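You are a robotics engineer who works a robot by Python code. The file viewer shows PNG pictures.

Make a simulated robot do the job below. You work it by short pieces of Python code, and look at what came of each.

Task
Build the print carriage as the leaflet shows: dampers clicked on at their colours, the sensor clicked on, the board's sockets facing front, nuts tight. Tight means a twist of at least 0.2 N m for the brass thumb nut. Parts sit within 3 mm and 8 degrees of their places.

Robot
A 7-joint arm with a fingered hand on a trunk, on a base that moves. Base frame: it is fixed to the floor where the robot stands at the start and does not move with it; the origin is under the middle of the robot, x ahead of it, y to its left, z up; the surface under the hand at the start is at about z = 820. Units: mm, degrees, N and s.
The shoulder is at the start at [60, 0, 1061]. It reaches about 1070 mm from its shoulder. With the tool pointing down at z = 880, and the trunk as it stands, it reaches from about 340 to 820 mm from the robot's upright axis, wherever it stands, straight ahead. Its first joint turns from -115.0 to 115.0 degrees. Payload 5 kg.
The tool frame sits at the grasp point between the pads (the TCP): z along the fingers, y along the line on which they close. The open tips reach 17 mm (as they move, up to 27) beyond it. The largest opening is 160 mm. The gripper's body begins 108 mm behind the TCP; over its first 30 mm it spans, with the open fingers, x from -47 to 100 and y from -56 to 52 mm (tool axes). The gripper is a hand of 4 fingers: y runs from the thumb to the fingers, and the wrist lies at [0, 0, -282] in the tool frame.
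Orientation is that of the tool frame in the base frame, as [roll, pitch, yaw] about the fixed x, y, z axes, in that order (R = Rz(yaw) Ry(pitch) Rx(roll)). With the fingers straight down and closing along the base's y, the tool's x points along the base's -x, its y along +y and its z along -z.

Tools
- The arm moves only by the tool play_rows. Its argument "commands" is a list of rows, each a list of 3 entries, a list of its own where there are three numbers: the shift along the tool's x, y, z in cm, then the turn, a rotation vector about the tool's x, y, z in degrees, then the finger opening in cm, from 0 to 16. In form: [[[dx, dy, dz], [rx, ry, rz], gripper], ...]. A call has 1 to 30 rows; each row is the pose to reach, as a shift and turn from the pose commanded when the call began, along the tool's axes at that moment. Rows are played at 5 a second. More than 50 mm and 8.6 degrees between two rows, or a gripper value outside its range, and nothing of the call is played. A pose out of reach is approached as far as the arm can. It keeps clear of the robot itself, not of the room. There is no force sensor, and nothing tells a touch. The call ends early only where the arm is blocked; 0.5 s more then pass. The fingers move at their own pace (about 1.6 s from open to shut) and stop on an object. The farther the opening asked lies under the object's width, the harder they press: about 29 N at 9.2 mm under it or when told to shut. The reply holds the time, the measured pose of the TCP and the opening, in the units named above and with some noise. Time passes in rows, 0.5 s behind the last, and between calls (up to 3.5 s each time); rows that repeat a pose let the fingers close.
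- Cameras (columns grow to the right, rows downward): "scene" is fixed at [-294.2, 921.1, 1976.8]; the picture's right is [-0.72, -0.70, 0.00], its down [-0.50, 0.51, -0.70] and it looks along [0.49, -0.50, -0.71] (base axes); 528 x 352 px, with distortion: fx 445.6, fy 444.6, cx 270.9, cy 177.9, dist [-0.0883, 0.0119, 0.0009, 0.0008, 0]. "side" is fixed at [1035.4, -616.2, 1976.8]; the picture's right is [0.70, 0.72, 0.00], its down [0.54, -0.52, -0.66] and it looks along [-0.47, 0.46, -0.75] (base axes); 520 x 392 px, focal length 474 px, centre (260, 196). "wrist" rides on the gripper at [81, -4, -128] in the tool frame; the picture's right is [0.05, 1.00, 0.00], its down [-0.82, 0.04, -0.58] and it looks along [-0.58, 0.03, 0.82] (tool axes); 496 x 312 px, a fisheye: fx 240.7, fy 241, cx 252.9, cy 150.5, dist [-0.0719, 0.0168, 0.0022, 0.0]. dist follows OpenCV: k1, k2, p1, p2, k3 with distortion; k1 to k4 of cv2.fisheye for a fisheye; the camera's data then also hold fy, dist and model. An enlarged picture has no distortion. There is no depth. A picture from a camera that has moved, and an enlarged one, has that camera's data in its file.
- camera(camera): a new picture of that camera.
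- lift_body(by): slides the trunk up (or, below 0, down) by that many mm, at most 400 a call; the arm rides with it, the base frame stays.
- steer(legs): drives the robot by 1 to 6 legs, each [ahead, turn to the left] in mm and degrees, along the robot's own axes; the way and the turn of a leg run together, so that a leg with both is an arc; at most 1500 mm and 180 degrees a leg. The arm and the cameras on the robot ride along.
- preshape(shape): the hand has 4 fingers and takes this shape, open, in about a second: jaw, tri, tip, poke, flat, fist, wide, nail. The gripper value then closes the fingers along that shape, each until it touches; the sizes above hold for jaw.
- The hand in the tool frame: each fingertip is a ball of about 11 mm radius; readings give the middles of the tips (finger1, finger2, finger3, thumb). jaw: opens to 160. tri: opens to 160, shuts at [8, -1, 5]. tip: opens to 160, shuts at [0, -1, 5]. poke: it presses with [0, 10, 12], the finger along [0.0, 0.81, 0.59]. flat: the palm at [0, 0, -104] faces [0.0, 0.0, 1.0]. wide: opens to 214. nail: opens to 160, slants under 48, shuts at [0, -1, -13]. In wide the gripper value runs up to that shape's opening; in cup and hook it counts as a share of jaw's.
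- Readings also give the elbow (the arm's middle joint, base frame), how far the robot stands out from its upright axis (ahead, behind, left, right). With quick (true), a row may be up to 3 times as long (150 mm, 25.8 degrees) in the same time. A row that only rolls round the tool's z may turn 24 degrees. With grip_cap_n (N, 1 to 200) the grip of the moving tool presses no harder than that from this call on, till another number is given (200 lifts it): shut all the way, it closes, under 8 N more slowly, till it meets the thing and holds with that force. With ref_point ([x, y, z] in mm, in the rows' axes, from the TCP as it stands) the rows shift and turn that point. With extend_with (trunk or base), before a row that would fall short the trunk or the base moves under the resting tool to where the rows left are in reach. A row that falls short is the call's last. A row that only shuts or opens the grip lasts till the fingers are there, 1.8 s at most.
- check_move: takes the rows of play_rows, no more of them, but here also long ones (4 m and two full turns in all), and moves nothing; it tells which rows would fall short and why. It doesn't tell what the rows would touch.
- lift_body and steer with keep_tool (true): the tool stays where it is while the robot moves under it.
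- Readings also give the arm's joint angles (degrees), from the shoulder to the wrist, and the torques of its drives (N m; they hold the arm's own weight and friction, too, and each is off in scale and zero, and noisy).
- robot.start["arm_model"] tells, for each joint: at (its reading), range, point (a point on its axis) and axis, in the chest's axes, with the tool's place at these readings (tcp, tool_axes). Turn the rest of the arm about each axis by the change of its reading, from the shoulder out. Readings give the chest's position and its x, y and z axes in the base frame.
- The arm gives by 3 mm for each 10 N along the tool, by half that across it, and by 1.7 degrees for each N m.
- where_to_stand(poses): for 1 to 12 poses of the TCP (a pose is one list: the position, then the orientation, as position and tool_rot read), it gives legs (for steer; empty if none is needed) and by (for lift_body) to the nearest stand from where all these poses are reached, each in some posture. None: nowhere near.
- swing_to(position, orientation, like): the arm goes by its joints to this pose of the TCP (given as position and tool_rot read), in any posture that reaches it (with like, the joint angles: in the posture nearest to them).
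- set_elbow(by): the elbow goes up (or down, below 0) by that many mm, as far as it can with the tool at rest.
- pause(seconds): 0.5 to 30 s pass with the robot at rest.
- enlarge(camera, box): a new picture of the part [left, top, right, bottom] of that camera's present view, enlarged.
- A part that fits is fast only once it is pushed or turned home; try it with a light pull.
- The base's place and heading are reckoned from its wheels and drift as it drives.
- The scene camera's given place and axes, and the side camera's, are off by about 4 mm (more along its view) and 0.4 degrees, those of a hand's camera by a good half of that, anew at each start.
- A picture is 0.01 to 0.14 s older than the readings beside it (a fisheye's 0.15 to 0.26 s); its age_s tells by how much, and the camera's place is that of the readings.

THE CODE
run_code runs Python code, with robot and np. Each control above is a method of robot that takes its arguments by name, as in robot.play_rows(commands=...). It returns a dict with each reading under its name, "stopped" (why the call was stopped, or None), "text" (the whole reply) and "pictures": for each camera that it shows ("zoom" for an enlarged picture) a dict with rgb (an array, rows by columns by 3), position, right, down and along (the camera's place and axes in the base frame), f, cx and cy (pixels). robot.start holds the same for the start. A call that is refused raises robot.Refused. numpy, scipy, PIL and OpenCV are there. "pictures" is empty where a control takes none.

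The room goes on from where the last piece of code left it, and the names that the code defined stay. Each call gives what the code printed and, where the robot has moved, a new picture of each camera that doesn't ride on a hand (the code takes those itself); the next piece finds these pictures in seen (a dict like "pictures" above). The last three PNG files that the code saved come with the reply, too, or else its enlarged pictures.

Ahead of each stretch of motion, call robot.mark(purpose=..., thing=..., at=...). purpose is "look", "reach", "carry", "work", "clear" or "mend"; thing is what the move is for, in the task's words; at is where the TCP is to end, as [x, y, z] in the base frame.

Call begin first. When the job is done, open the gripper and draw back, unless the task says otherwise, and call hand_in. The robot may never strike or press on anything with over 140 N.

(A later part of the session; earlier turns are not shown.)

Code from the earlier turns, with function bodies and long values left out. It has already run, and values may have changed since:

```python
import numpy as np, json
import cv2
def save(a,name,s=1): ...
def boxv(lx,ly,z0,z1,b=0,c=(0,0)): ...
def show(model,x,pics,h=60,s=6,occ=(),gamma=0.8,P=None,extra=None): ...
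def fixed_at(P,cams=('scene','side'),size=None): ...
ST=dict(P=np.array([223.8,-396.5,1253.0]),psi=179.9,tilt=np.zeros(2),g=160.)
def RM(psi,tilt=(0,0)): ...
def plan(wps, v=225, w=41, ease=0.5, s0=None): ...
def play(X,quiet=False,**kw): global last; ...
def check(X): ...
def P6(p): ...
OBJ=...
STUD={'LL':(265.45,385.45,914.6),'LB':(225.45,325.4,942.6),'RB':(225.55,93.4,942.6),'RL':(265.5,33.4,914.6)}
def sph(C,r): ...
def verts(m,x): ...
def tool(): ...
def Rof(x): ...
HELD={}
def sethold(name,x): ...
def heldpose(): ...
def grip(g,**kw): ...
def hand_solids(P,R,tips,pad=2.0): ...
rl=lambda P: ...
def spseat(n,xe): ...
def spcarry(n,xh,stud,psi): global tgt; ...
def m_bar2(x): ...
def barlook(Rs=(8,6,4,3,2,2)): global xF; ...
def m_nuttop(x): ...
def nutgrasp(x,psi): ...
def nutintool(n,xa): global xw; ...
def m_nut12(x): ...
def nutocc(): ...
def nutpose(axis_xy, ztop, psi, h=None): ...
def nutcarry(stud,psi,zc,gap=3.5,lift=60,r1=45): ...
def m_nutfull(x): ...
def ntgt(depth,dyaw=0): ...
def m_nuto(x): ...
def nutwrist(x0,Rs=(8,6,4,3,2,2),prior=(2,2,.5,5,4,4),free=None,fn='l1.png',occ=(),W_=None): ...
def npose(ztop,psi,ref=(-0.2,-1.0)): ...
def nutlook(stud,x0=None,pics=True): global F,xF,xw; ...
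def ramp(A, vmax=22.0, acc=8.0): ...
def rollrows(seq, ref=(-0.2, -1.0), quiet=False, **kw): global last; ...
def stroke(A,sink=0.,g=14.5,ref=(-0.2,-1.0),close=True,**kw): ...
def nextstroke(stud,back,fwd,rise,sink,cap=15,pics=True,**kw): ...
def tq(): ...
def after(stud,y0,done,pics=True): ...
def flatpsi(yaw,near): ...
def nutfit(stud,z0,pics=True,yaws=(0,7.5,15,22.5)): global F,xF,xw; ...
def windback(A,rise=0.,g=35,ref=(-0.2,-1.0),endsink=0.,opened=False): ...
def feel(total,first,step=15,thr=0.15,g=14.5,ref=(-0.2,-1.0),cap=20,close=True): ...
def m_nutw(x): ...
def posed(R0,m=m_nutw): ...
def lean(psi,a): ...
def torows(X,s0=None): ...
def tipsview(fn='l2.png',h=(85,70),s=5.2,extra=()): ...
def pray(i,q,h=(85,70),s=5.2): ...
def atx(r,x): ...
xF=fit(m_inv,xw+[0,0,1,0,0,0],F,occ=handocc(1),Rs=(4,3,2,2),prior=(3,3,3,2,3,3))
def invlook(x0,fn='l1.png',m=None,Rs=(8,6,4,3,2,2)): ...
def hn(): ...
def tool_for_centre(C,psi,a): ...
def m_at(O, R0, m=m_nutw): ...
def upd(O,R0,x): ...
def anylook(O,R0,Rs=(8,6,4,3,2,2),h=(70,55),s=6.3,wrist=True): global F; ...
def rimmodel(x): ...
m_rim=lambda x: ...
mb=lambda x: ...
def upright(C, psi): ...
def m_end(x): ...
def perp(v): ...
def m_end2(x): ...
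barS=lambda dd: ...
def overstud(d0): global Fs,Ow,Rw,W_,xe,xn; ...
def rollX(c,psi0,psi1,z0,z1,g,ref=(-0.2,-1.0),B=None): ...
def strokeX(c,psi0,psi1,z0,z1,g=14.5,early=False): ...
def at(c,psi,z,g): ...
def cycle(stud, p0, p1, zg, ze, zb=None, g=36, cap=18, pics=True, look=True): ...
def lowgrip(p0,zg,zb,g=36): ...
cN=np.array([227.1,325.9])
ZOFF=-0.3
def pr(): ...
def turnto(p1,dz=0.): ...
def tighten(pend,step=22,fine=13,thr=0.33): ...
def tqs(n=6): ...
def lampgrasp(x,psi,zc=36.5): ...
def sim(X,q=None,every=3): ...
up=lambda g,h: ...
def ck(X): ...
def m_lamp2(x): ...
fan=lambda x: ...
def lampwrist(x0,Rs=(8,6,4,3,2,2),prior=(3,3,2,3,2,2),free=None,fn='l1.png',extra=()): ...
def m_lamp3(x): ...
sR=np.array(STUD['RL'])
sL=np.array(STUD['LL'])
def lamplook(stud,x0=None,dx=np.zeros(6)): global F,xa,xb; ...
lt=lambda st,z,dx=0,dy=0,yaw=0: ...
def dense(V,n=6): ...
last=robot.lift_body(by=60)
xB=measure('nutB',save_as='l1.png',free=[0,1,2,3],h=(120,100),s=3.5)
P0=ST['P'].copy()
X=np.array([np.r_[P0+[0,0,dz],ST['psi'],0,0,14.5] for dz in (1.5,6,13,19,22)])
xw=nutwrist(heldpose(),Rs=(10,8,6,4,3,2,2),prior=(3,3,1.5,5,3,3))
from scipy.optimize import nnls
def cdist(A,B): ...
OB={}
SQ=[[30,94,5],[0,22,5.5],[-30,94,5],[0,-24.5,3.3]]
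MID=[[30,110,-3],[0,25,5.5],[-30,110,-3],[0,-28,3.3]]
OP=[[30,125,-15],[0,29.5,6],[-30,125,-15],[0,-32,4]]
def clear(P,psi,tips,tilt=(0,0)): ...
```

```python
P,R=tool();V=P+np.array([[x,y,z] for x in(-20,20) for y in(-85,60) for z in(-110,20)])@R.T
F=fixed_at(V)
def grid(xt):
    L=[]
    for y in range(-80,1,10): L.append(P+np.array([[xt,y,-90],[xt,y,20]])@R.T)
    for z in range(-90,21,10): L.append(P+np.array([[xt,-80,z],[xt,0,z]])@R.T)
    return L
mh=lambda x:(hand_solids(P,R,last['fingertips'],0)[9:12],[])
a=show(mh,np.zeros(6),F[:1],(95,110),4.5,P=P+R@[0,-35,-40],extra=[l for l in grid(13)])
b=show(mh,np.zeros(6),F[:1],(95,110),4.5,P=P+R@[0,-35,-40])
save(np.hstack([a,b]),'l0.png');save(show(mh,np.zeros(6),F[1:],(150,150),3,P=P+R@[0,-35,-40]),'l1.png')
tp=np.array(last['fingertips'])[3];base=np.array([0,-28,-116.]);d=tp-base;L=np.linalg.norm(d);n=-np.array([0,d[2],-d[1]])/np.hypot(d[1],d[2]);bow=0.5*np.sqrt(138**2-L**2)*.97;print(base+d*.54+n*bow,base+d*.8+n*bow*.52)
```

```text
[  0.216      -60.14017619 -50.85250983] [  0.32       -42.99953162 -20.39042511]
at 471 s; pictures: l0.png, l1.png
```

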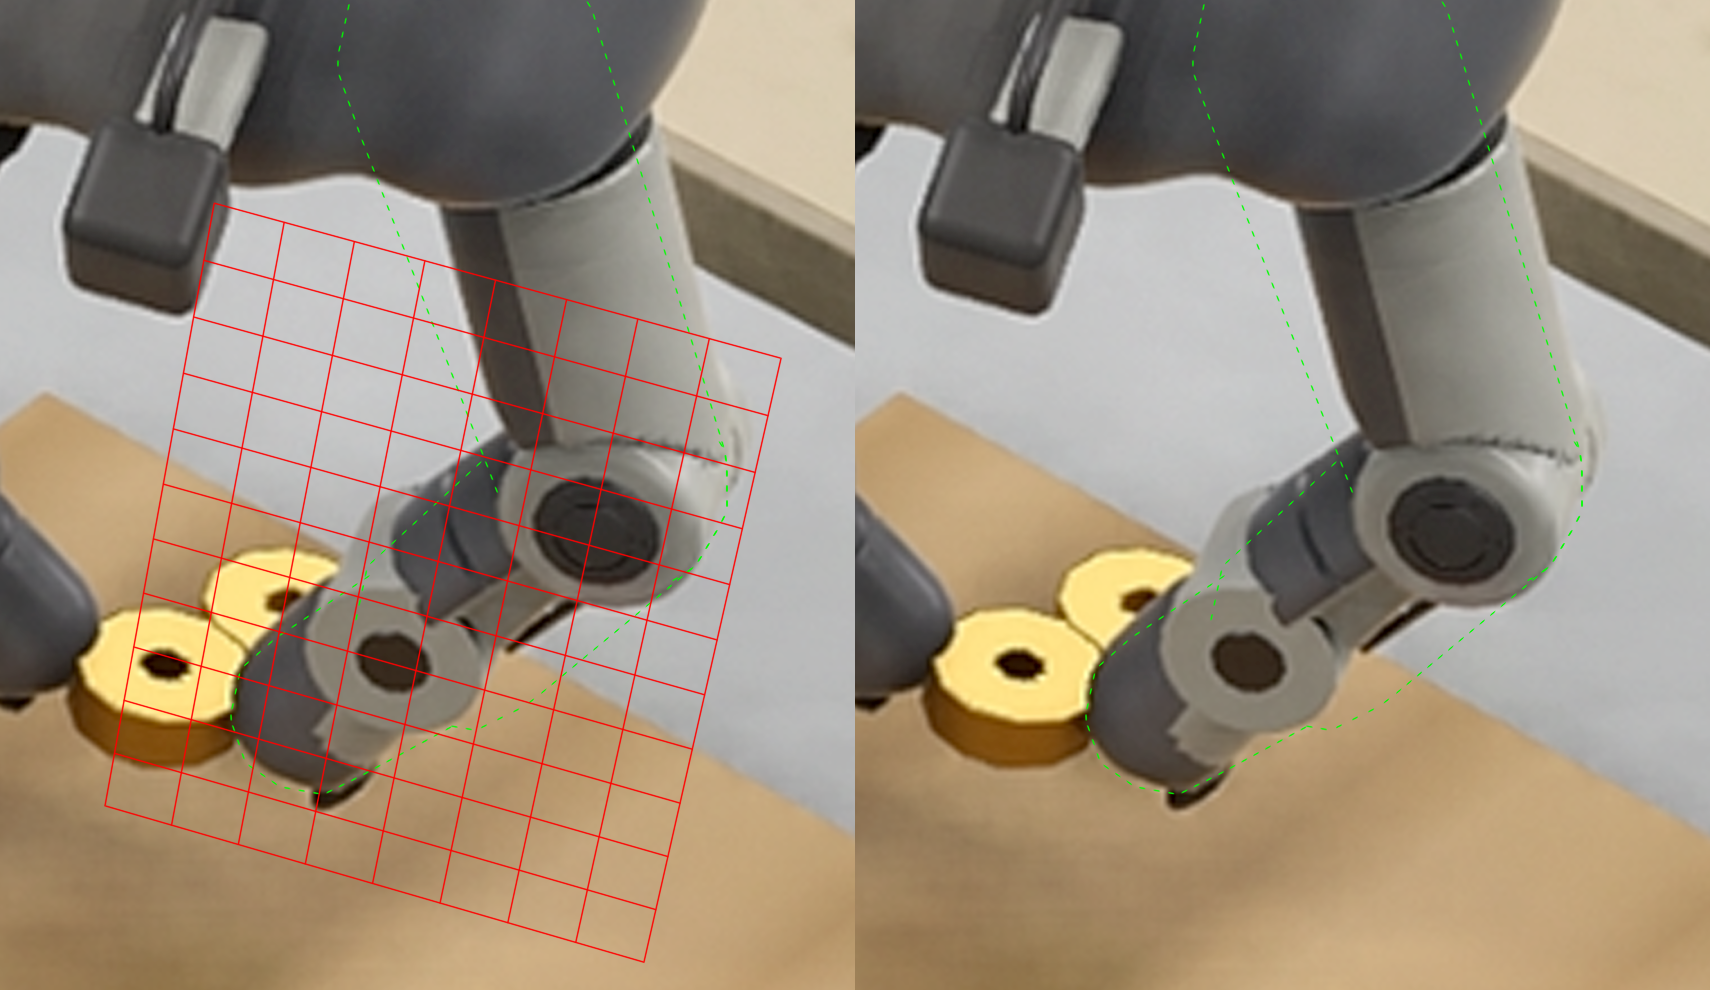

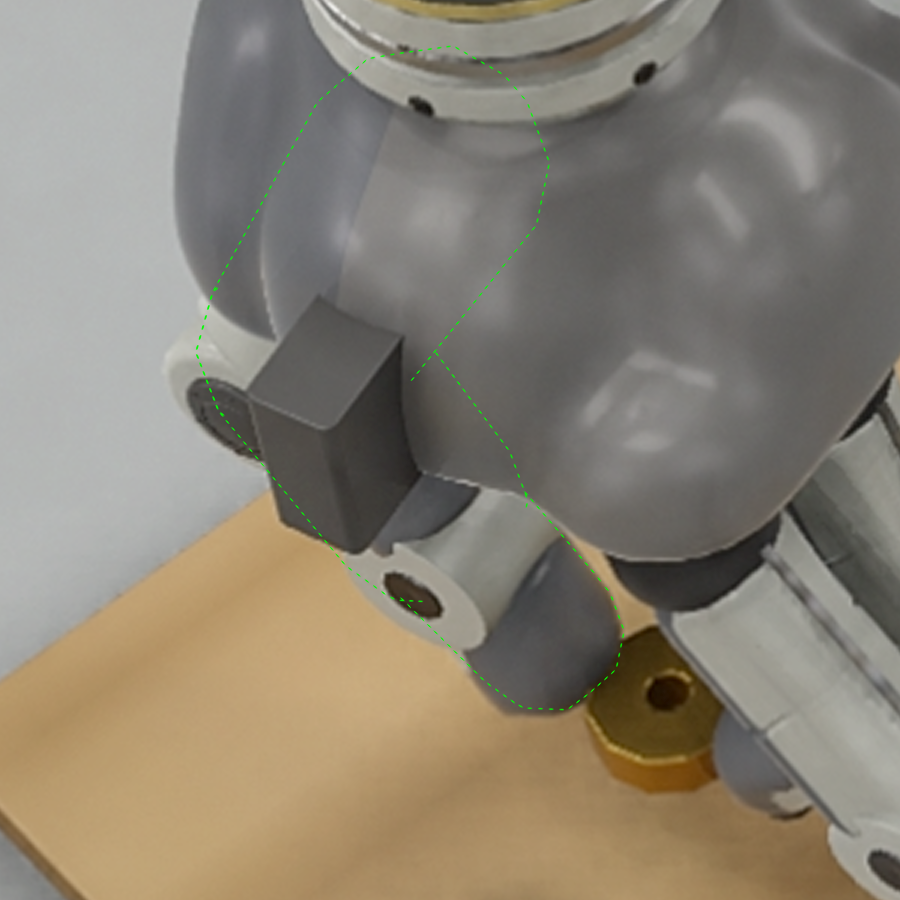

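```python
HELD['t']=np.array([-0.1,-2.0,3.3]);HELD['R']=RM(ST['psi']).T@Rof(P6([0,0,0,-10.5]))
s=sR.copy();psi=124.
gh=nutpose(s[:2]+[1.0,0.3],s[2]+4+14.3,psi);P0=ST['P'].copy()
X=plan([dict(P=P0+[-25,65,70],psi=ST['psi']+4,r=60,v=170),dict(gh,P=gh['P']+[8,-22,18],psi=psi-1,r=25),dict(gh,v=60)],v=190);X=np.vstack([X,X[-1:]]);print(X.round(0)[:,:4].tolist())
if check(X):
    play(X);nutlook('RL')
```

```text
[[378.0, -249.0, 873.0, 109.0], [373.0, -236.0, 887.0, 110.0], [364.0, -214.0, 909.0, 112.0], [354.0, -187.0, 928.0, 113.0], [341.0, -155.0, 939.0, 115.0], [328.0, -121.0, 944.0, 116.0], [315.0, -86.0, 946.0, 118.0], [301.0, -51.0, 949.0, 120.0], [287.0, -16.0, 952.0, 122.0], [276.0, 13.0, 950.0, 123.0], [271.0, 28.0, 942.0, 124.0], [269.0, 33.0, 938.0, 124.0], [268.0, 35.0, 936.0, 124.0], [268.0, 35.0, 936.0, 124.0]]
14 every row is in reach
rows 14 t 473.8 cmd [268.1  34.9 936.2] psi 124.0 g 14.5 | read-cmd [-0.3 -1.2  1.4] rot [-0.08 -0.06  0.1 ] grip 27.5
  tips [[29.9, 94.0, 4.5], [-0.4, 19.0, 3.6], [-29.3, 97.0, 4.2], [0.4, -24.7, 2.9]] 
  q [44.3, 10.1, 52.7, 140.5, -24.8, 39.6, -24.3] tau [-0.02, -8.88, 0.58, -7.92, -0.1, -0.19, -0.07] cz 1147.0
fit [266.22  34.39 934.37   4.96   1.78  -1.51] n [105] mad [0.16]
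nut top in tool [ 0.63 -1.85  1.83] lean in tool (deg, to +x,+y) [-0.63 -2.25]
fit [266.1   33.47 934.32   4.8    2.08   0.44] n [37, 41] mad [0.18, 0.31]
cmd z 932.6 fixed - stud [ 0.6   0.07 19.72] top z 934.32
at 474 s; pictures: scene, side, l1.png, l0.png
```

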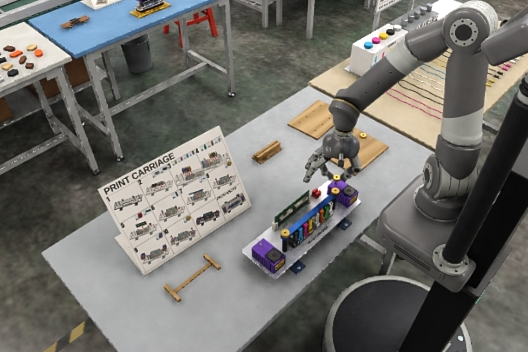

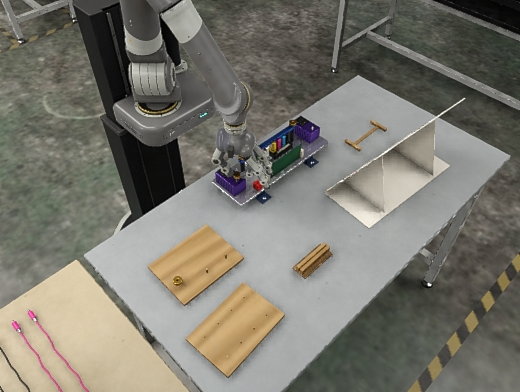

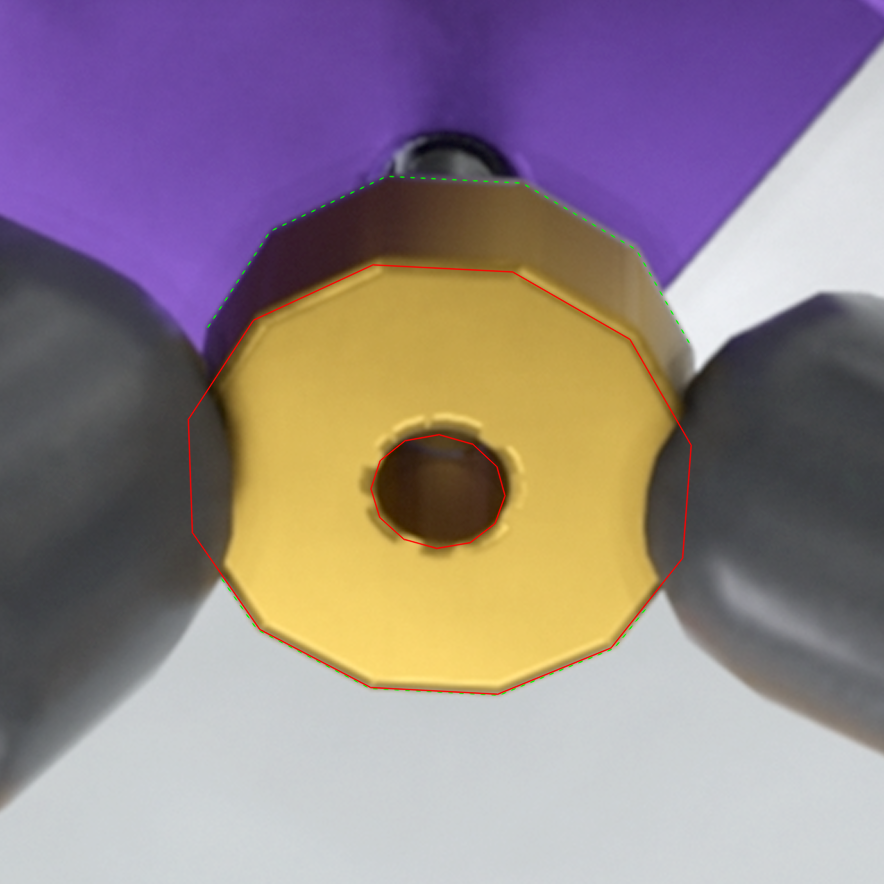

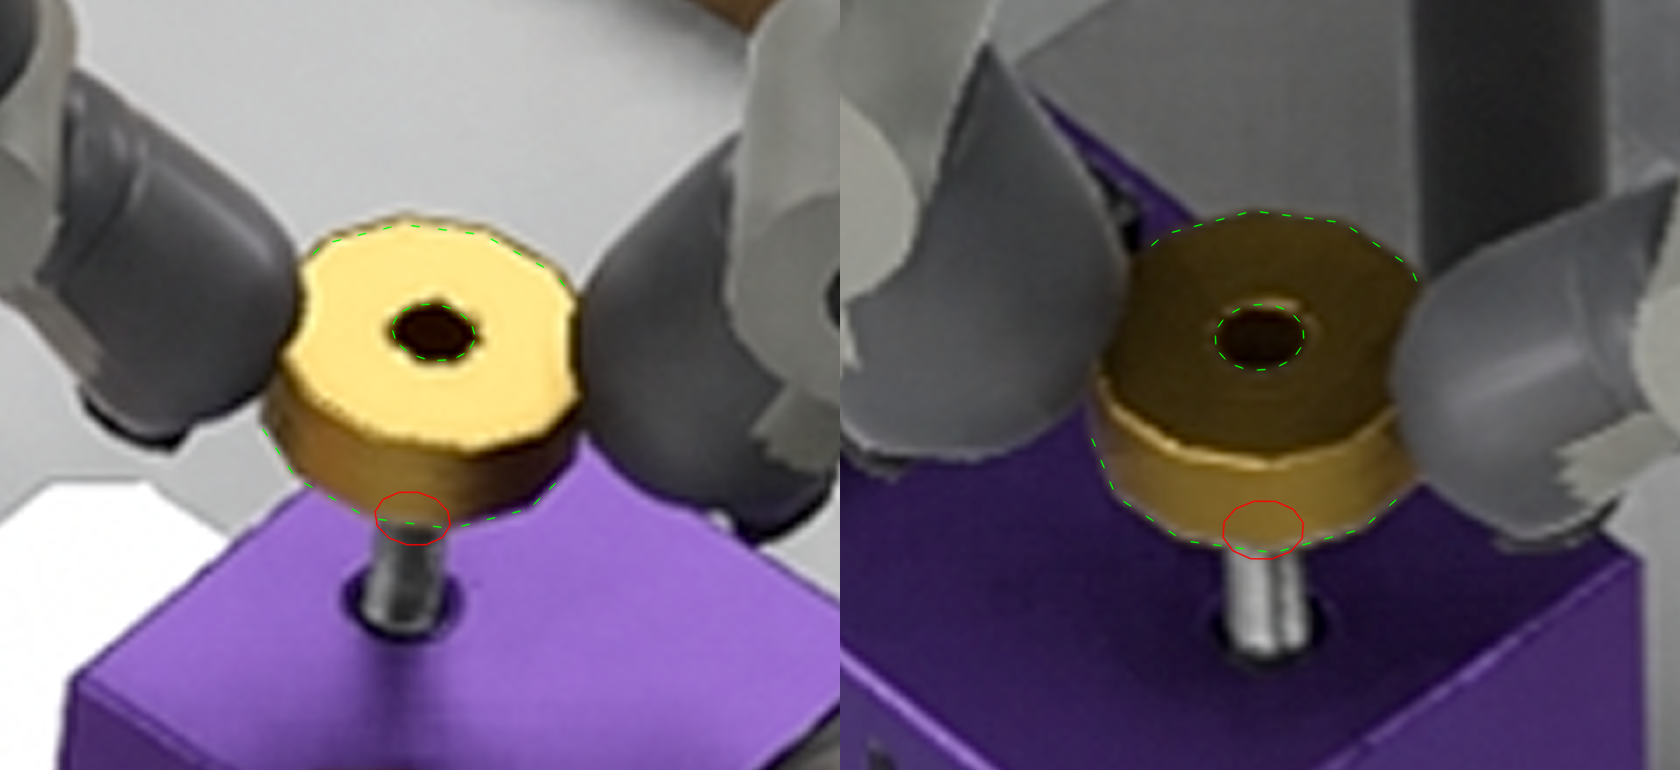

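```python
P1=ST['P']+[-0.55,-0.35,0]
X=plan([dict(P=P1-[0,0,3.5],v=20),dict(P=np.r_[P1[:2],923.2],v=22)],ease=0.2);X=np.vstack([X,X[-1:]]);play(X)
sethold('nutB',np.r_[xw[:2]+[-0.55,-0.35],xw[2]-13,xw[3:6]]);nutlook('RL')
```

```text
rows 6 t 475.0 cmd [267.6  34.6 923.2] psi 124.0 g 14.5 | read-cmd [ 0.2 -0.6  1.9] rot [-0.   0.   0.1] grip 27.2
  tips [[29.9, 94.0, 4.5], [-0.4, 19.0, 3.6], [-29.3, 97.0, 4.2], [0.4, -24.7, 2.9]] 
  q [41.9, 12.6, 50.4, 140.9, -28.0, 37.5, -20.2] tau [0.53, -10.34, 1.64, -6.73, 0.07, -0.24, -0.1] cz 1147.1
fit [265.57  34.21 921.5    5.72   3.92  -1.79] n [106] mad [0.11]
nut top in tool [ 0.83 -1.84  1.7 ] lean in tool (deg, to +x,+y) [-2.25 -3.67]
fit [265.7   33.29 921.66   5.45   0.62   1.92] n [37, 41] mad [0.21, 0.25]
cmd z 921.07 fixed - stud [ 0.2  -0.11  7.06] top z 921.66
at 475 s; pictures: scene, side, l1.png, l0.png
```

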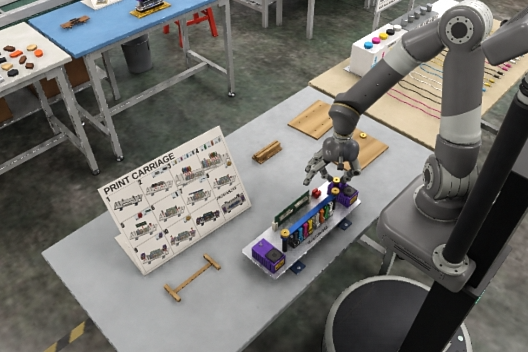

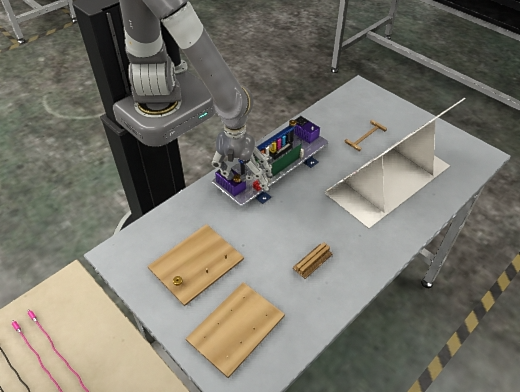

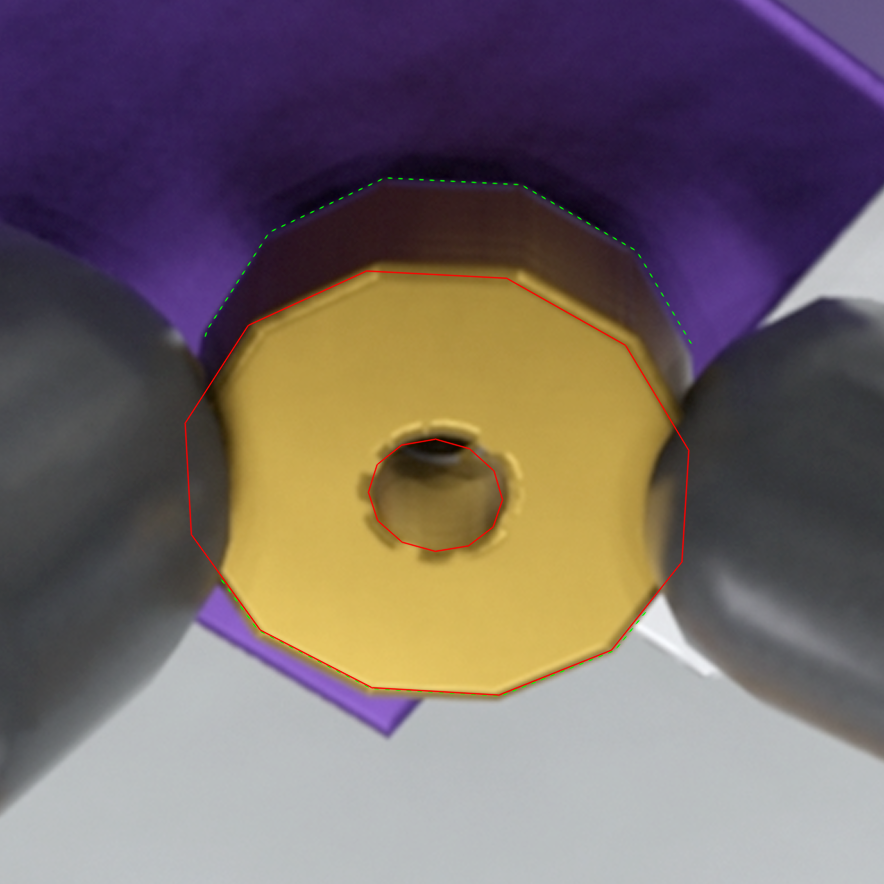

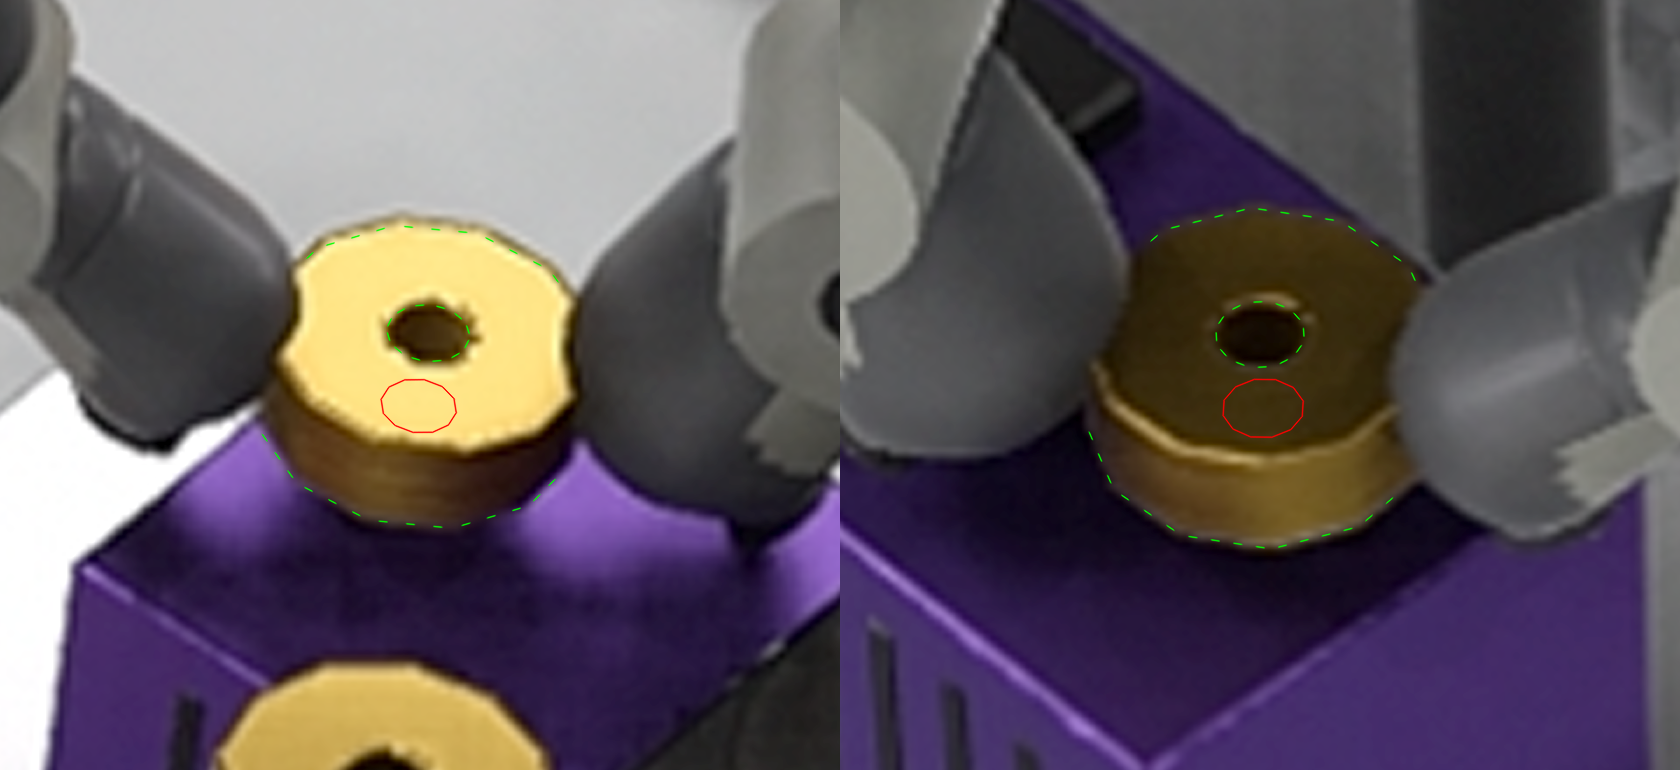

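```python
robot.mark(purpose='work',thing='brass thumb nut',at=rl(ST['P']))
ref1=(0.5,-1.85)
stroke(82,sink=0.8,ref=ref1,close=False)
P,R=tool();F=fixed_at(np.vstack([P+R@[0,-70,-50],P+R@[0,20,15],np.array(STUD['RB'])+[0,0,3],np.array(STUD['RB'])+[-15,15,-20]]))
thumbcaps=lambda tp,o=0:[np.vstack([sph(np.array([0,-36.2+(tp+24.7)*.92,-20.3]),12.5),sph(np.array([0,-58.9+(tp+24.7)*.55,-52.9]),13.5)])]
caps=[P+V@R.T for V in thumbcaps(last['fingertips'][3][1])];print('model gap',cdist(caps[0],OB['nutA']))
save(show(lambda x:(caps,[]),np.zeros(6),F,(110,100),3.9,P=np.array([240,75,940.])),'l0.png')
W=robot.camera(camera='wrist')['pictures']['wrist']['rgb'];save(cv2.resize(W,None,fx=2,fy=2),'l1.png')
```

```text
rows 6 t 476.5 cmd [266.6  32.2 922.4] psi 42.0 g 14.5 | read-cmd [-1.9  1.   1.4] rot [ 0.01  0.28 -0.  ] grip 26.6
  tips [[29.9, 94.0, 4.5], [-0.4, 19.0, 3.6], [-29.3, 97.0, 4.2], [0.4, -24.7, 2.9]] 
  q [29.5, 10.0, 36.6, 141.1, -20.6, 36.7, 54.6] tau [0.72, -11.6, 0.21, -6.87, -0.09, -0.25, -0.08] cz 1146.5
model gap 7.437023210777162
at 477 s; pictures: scene, side, l0.png, l1.png
```

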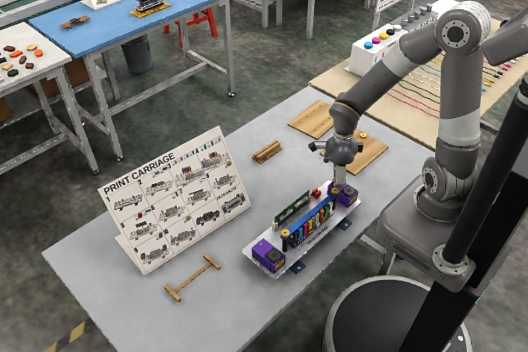

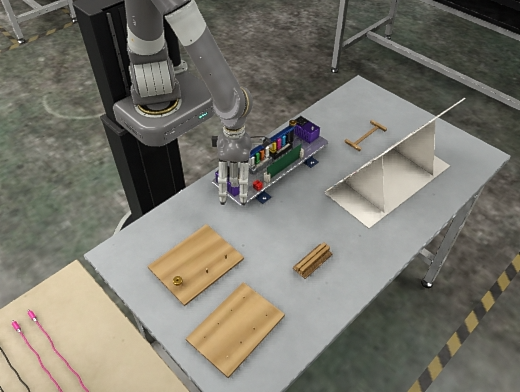

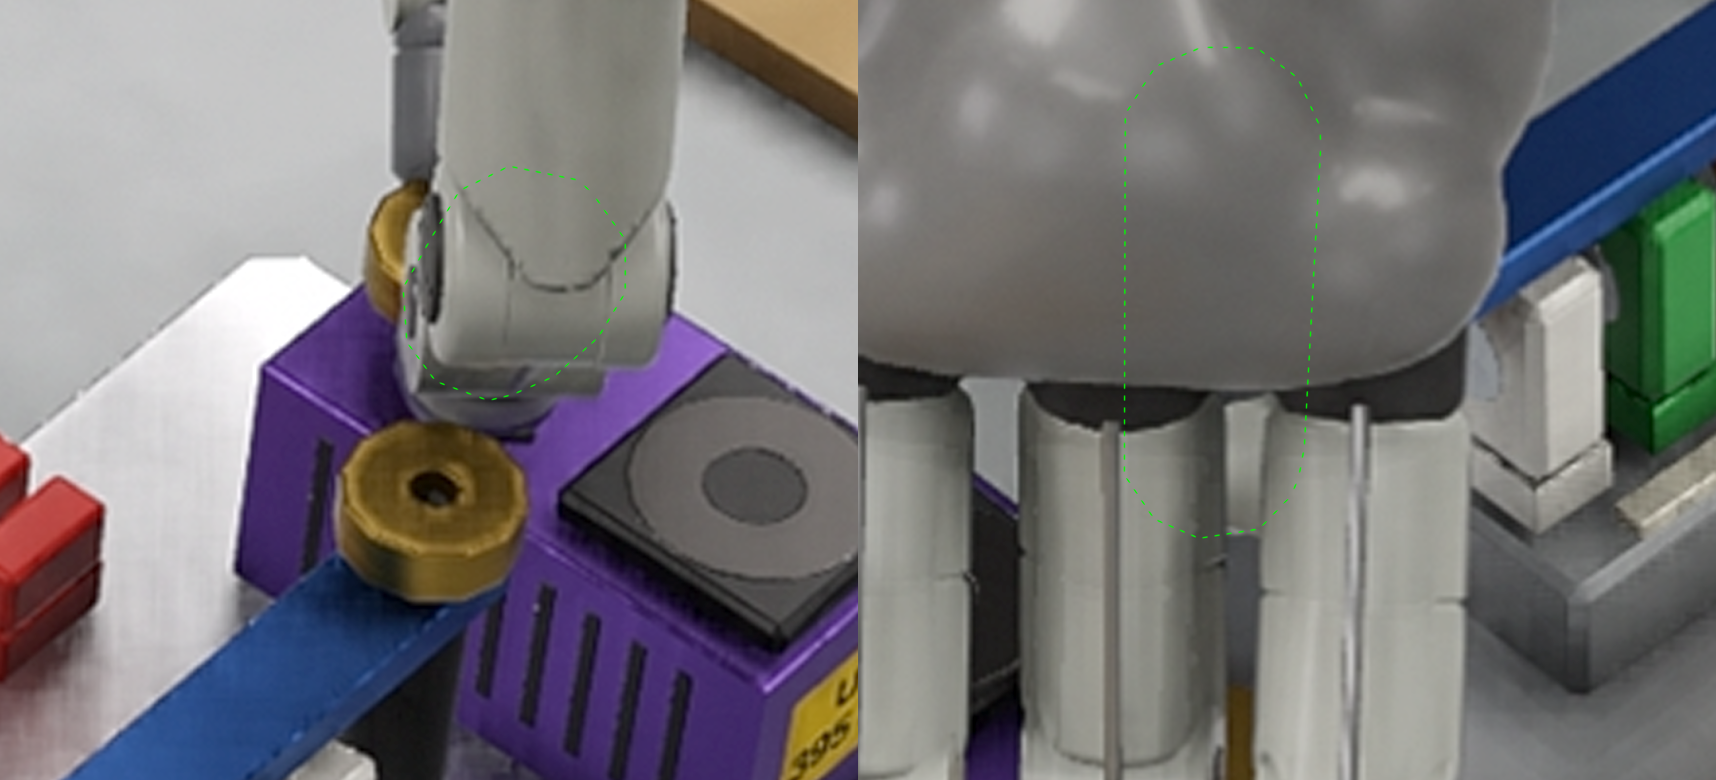

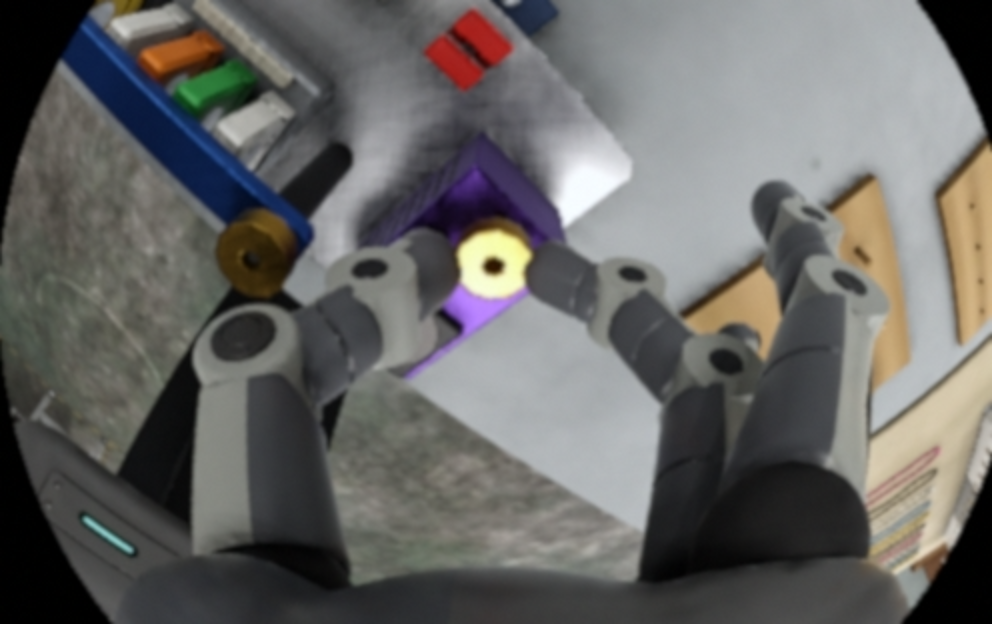

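```python
y0=xw[3]
stroke(130,sink=0.3,ref=ref1,close=False)
sethold('nutB',np.r_[265.6,34.1,921.0,y0-212,0,0]);nutlook('RL');print('yaw lag',round((xw[3]-(y0-212)+15)%30-15,2),'tq',tq())
```

```text
rows 8 t 478.8 cmd [263.9  34.4 922.1] psi -88.0 g 14.5 | read-cmd [1.1 1.2 1. ] rot [-0.   0.1  0.1] grip 25.9
  tips [[29.9, 94.0, 4.5], [-0.5, 18.0, 3.9], [-29.3, 97.0, 4.2], [0.4, -24.7, 2.9]] 
  q [-14.6, 8.1, -8.8, 141.3, -6.7, 35.7, 172.5] tau [0.58, -12.14, -2.2, -5.75, -0.4, 0.3, -0.03] cz 1146.4
fit [ 266.09   33.01  921.6  -192.11    0.81   -0.54] n [103] mad [0.07]
nut top in tool [ 1.44 -2.17  0.5 ] lean in tool (deg, to +x,+y) [0.79 0.56]
fit [ 265.6    33.33  920.92 -191.97    0.34    0.21] n [34, 37] mad [0.15, 0.21]
cmd z 920.7 fixed - stud [ 0.1  -0.07  6.32] top z 920.92
yaw lag 14.17 tq 0.075
at 479 s; pictures: scene, side, l1.png, l0.png
```

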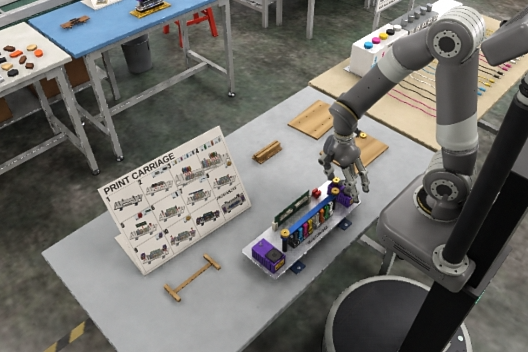

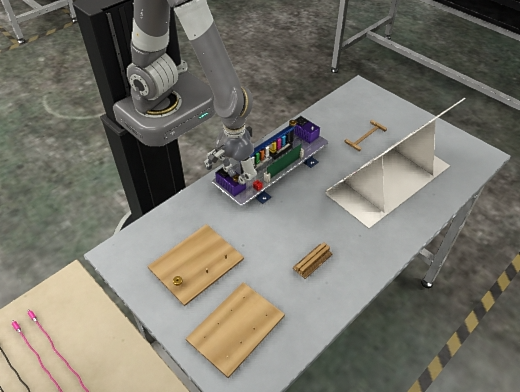

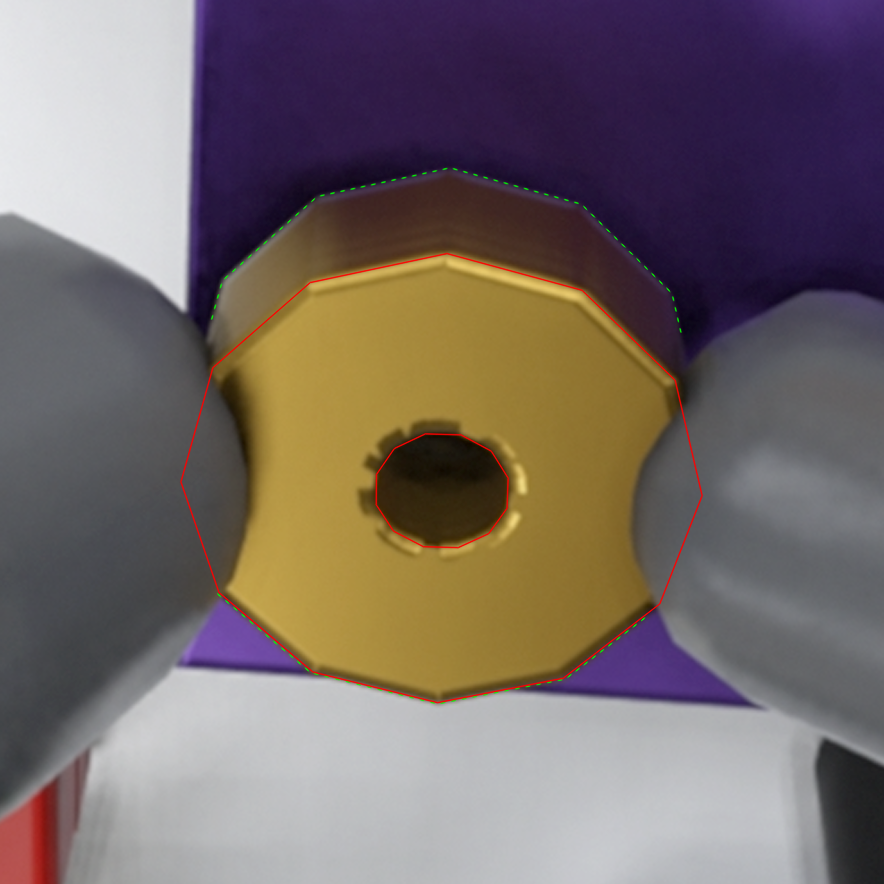

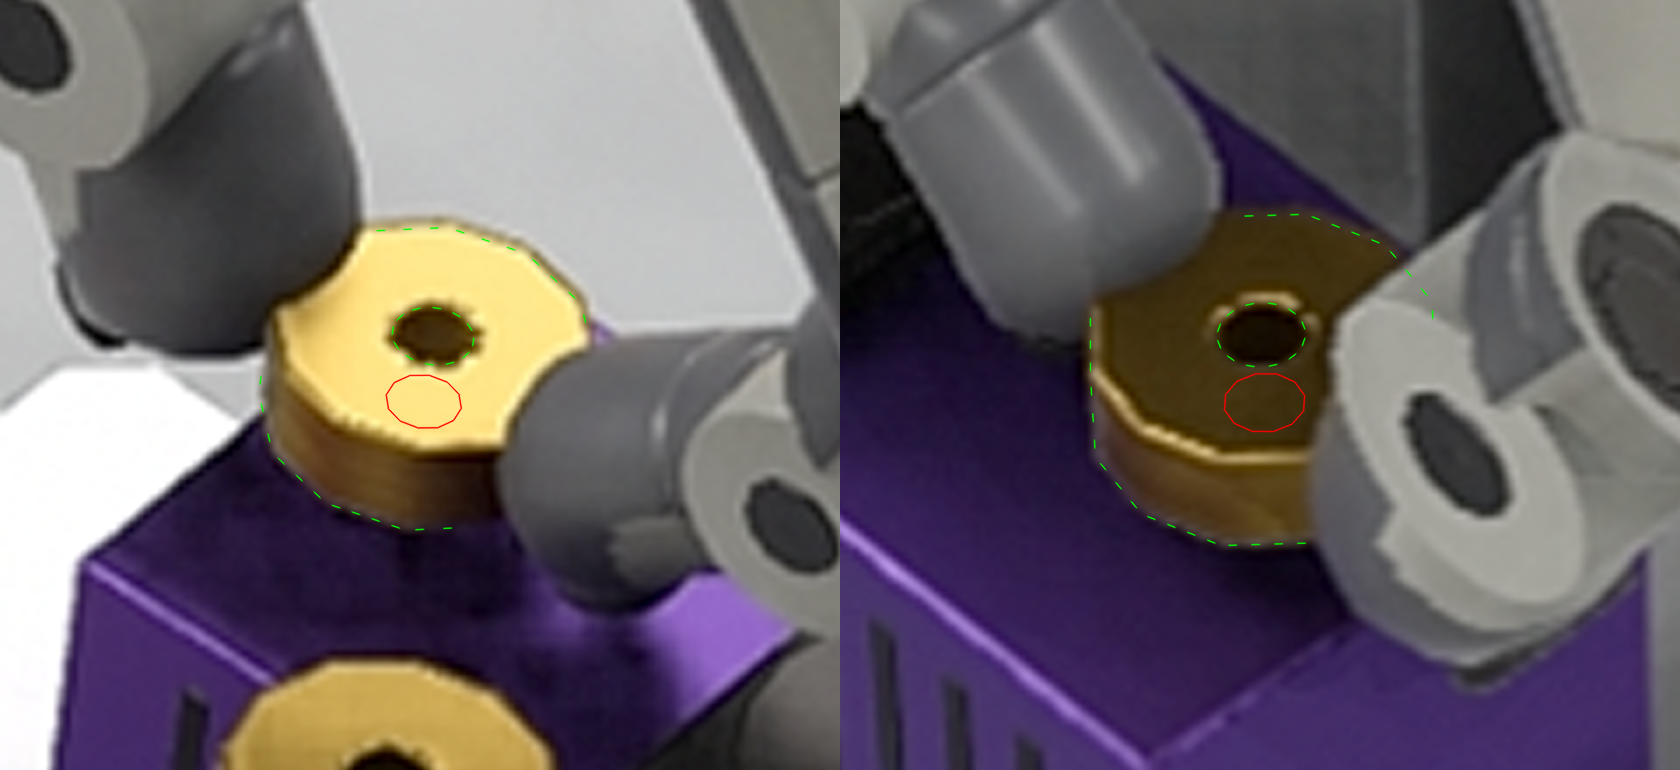

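```python
REF=(0.3,-1.5)
def at2(psi,z,g,tilt=(0,0)): return np.r_[cN-(RM(psi)@np.r_[REF,0])[:2],z,psi,tilt[0],tilt[1],g]
def back2(p0,zg,rise=7.,g=34):
    z0=ST['P'][2];ps=ST['psi'];zb=max(z0,zg)+rise;B=ramp(p0-ps,23,12)
    rows=[np.r_[ST['P']+[0,0,1.],ps,0,0,g],at2(ps,z0+4.2,g)]
    for i,a in enumerate(B): rows.append(at2(ps+a,min(zb,z0+4.2+1.4*(i+1)),g))
    rows[-1][2]=rows[-2][2]-1.4
    rows+=[at2(p0,zg+1.5,g),at2(p0,zg,g)]
    return np.array(rows)
def fwd2(p0,p1,zg,ze,g=14.5,close=True):
    B=ramp(p0-p1,23,9);return np.array(([at2(p0,zg,g)] if close else [])+[at2(p0-a,zg+(ze-zg)*a/B[-1],g) for a in B])
def cycle2(stud,p0,p1,zg,ze,cap=16,pics=False):
    y0=xw[3];zt=xF[2]
    X=np.vstack([back2(p0,zg),fwd2(p0,p1,zg,ze)]);assert len(X)<=30,len(X)
    play(X,grip_cap_n=cap)
    x0=np.r_[cN,zt-(p0-p1)/360-ZOFF,y0-(p0-p1),0,0];sethold(HELD['name'],x0);nutlook(stud,pics=pics);print('yaw lag',round((xw[3]-x0[3]+15)%30-15,2),'tq',round(tq(),2),'dz',round(xF[2]-zt,2))
    tp=np.array(last['fingertips']);return tp[1,1]-tp[3,1]>38 and tq()<0.13 and xF[2]-zt<-0.25
cN=np.array([266.0,33.5]);ZOFF=-0.3
print(back2(124,922.9).round(1))
ok=cycle2('RL',124,-80,922.9,922.2,pics=True)
```

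```text
[[263.9  34.4 923.1 -88.    0.    0.   34. ]
 [264.5  33.7 926.3 -88.    0.    0.   34. ]
 [264.5  33.5 927.7 -79.4   0.    0.   34. ]
 [264.6  33.  929.1 -59.2   0.    0.   34. ]
 [264.9  32.5 929.9 -37.2   0.    0.   34. ]
 [265.3  32.1 929.9 -15.1   0.    0.   34. ]
 [265.9  32.  929.9   7.    0.    0.   34. ]
 [266.5  32.  929.9  29.    0.    0.   34. ]
 [267.   32.3 929.9  51.1   0.    0.   34. ]
 [267.3  32.8 929.9  73.2   0.    0.   34. ]
 [267.5  33.3 929.9  95.2   0.    0.   34. ]
 [267.5  33.9 929.9 115.4   0.    0.   34. ]
 [267.4  34.1 928.5 124.    0.    0.   34. ]
 [267.4  34.1 924.4 124.    0.    0.   34. ]
 [267.4  34.1 922.9 124.    0.    0.   34. ]]
rows 27 t 485.6 cmd [264.5  33.5 922.2] psi -80.0 g 14.5 | read-cmd [0.2 0.7 0.5] rot [ 0.12 -0.08 -0.  ] grip 19.9
  tips [[30.0, 95.2, 4.0], [0.3, 18.5, 6.2], [-30.4, 98.8, 2.7], [0.5, -22.5, 3.4]] 
  q [-19.7, 8.2, -14.3, 141.4, -5.0, 35.5, 162.9] tau [0.69, -12.52, -2.01, -5.44, -0.32, 0.43, -0.02] cz 1146.4
fit [ 266.23   33.18  921.56 -397.43    0.8    -0.52] n [96] mad [0.07]
nut top in tool [ 0.66 -1.67  0.64] lean in tool (deg, to +x,+y) [0.69 0.65]
fit [ 265.63   33.31  920.55 -397.43    1.01    0.87] n [32, 35] mad [0.15, 0.29]
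cmd z 920.35 fixed - stud [ 0.13 -0.09  5.95] top z 920.55
yaw lag -1.32 tq 0.08 dz -0.37
at 486 s; pictures: scene, side, l1.png, l0.png
```

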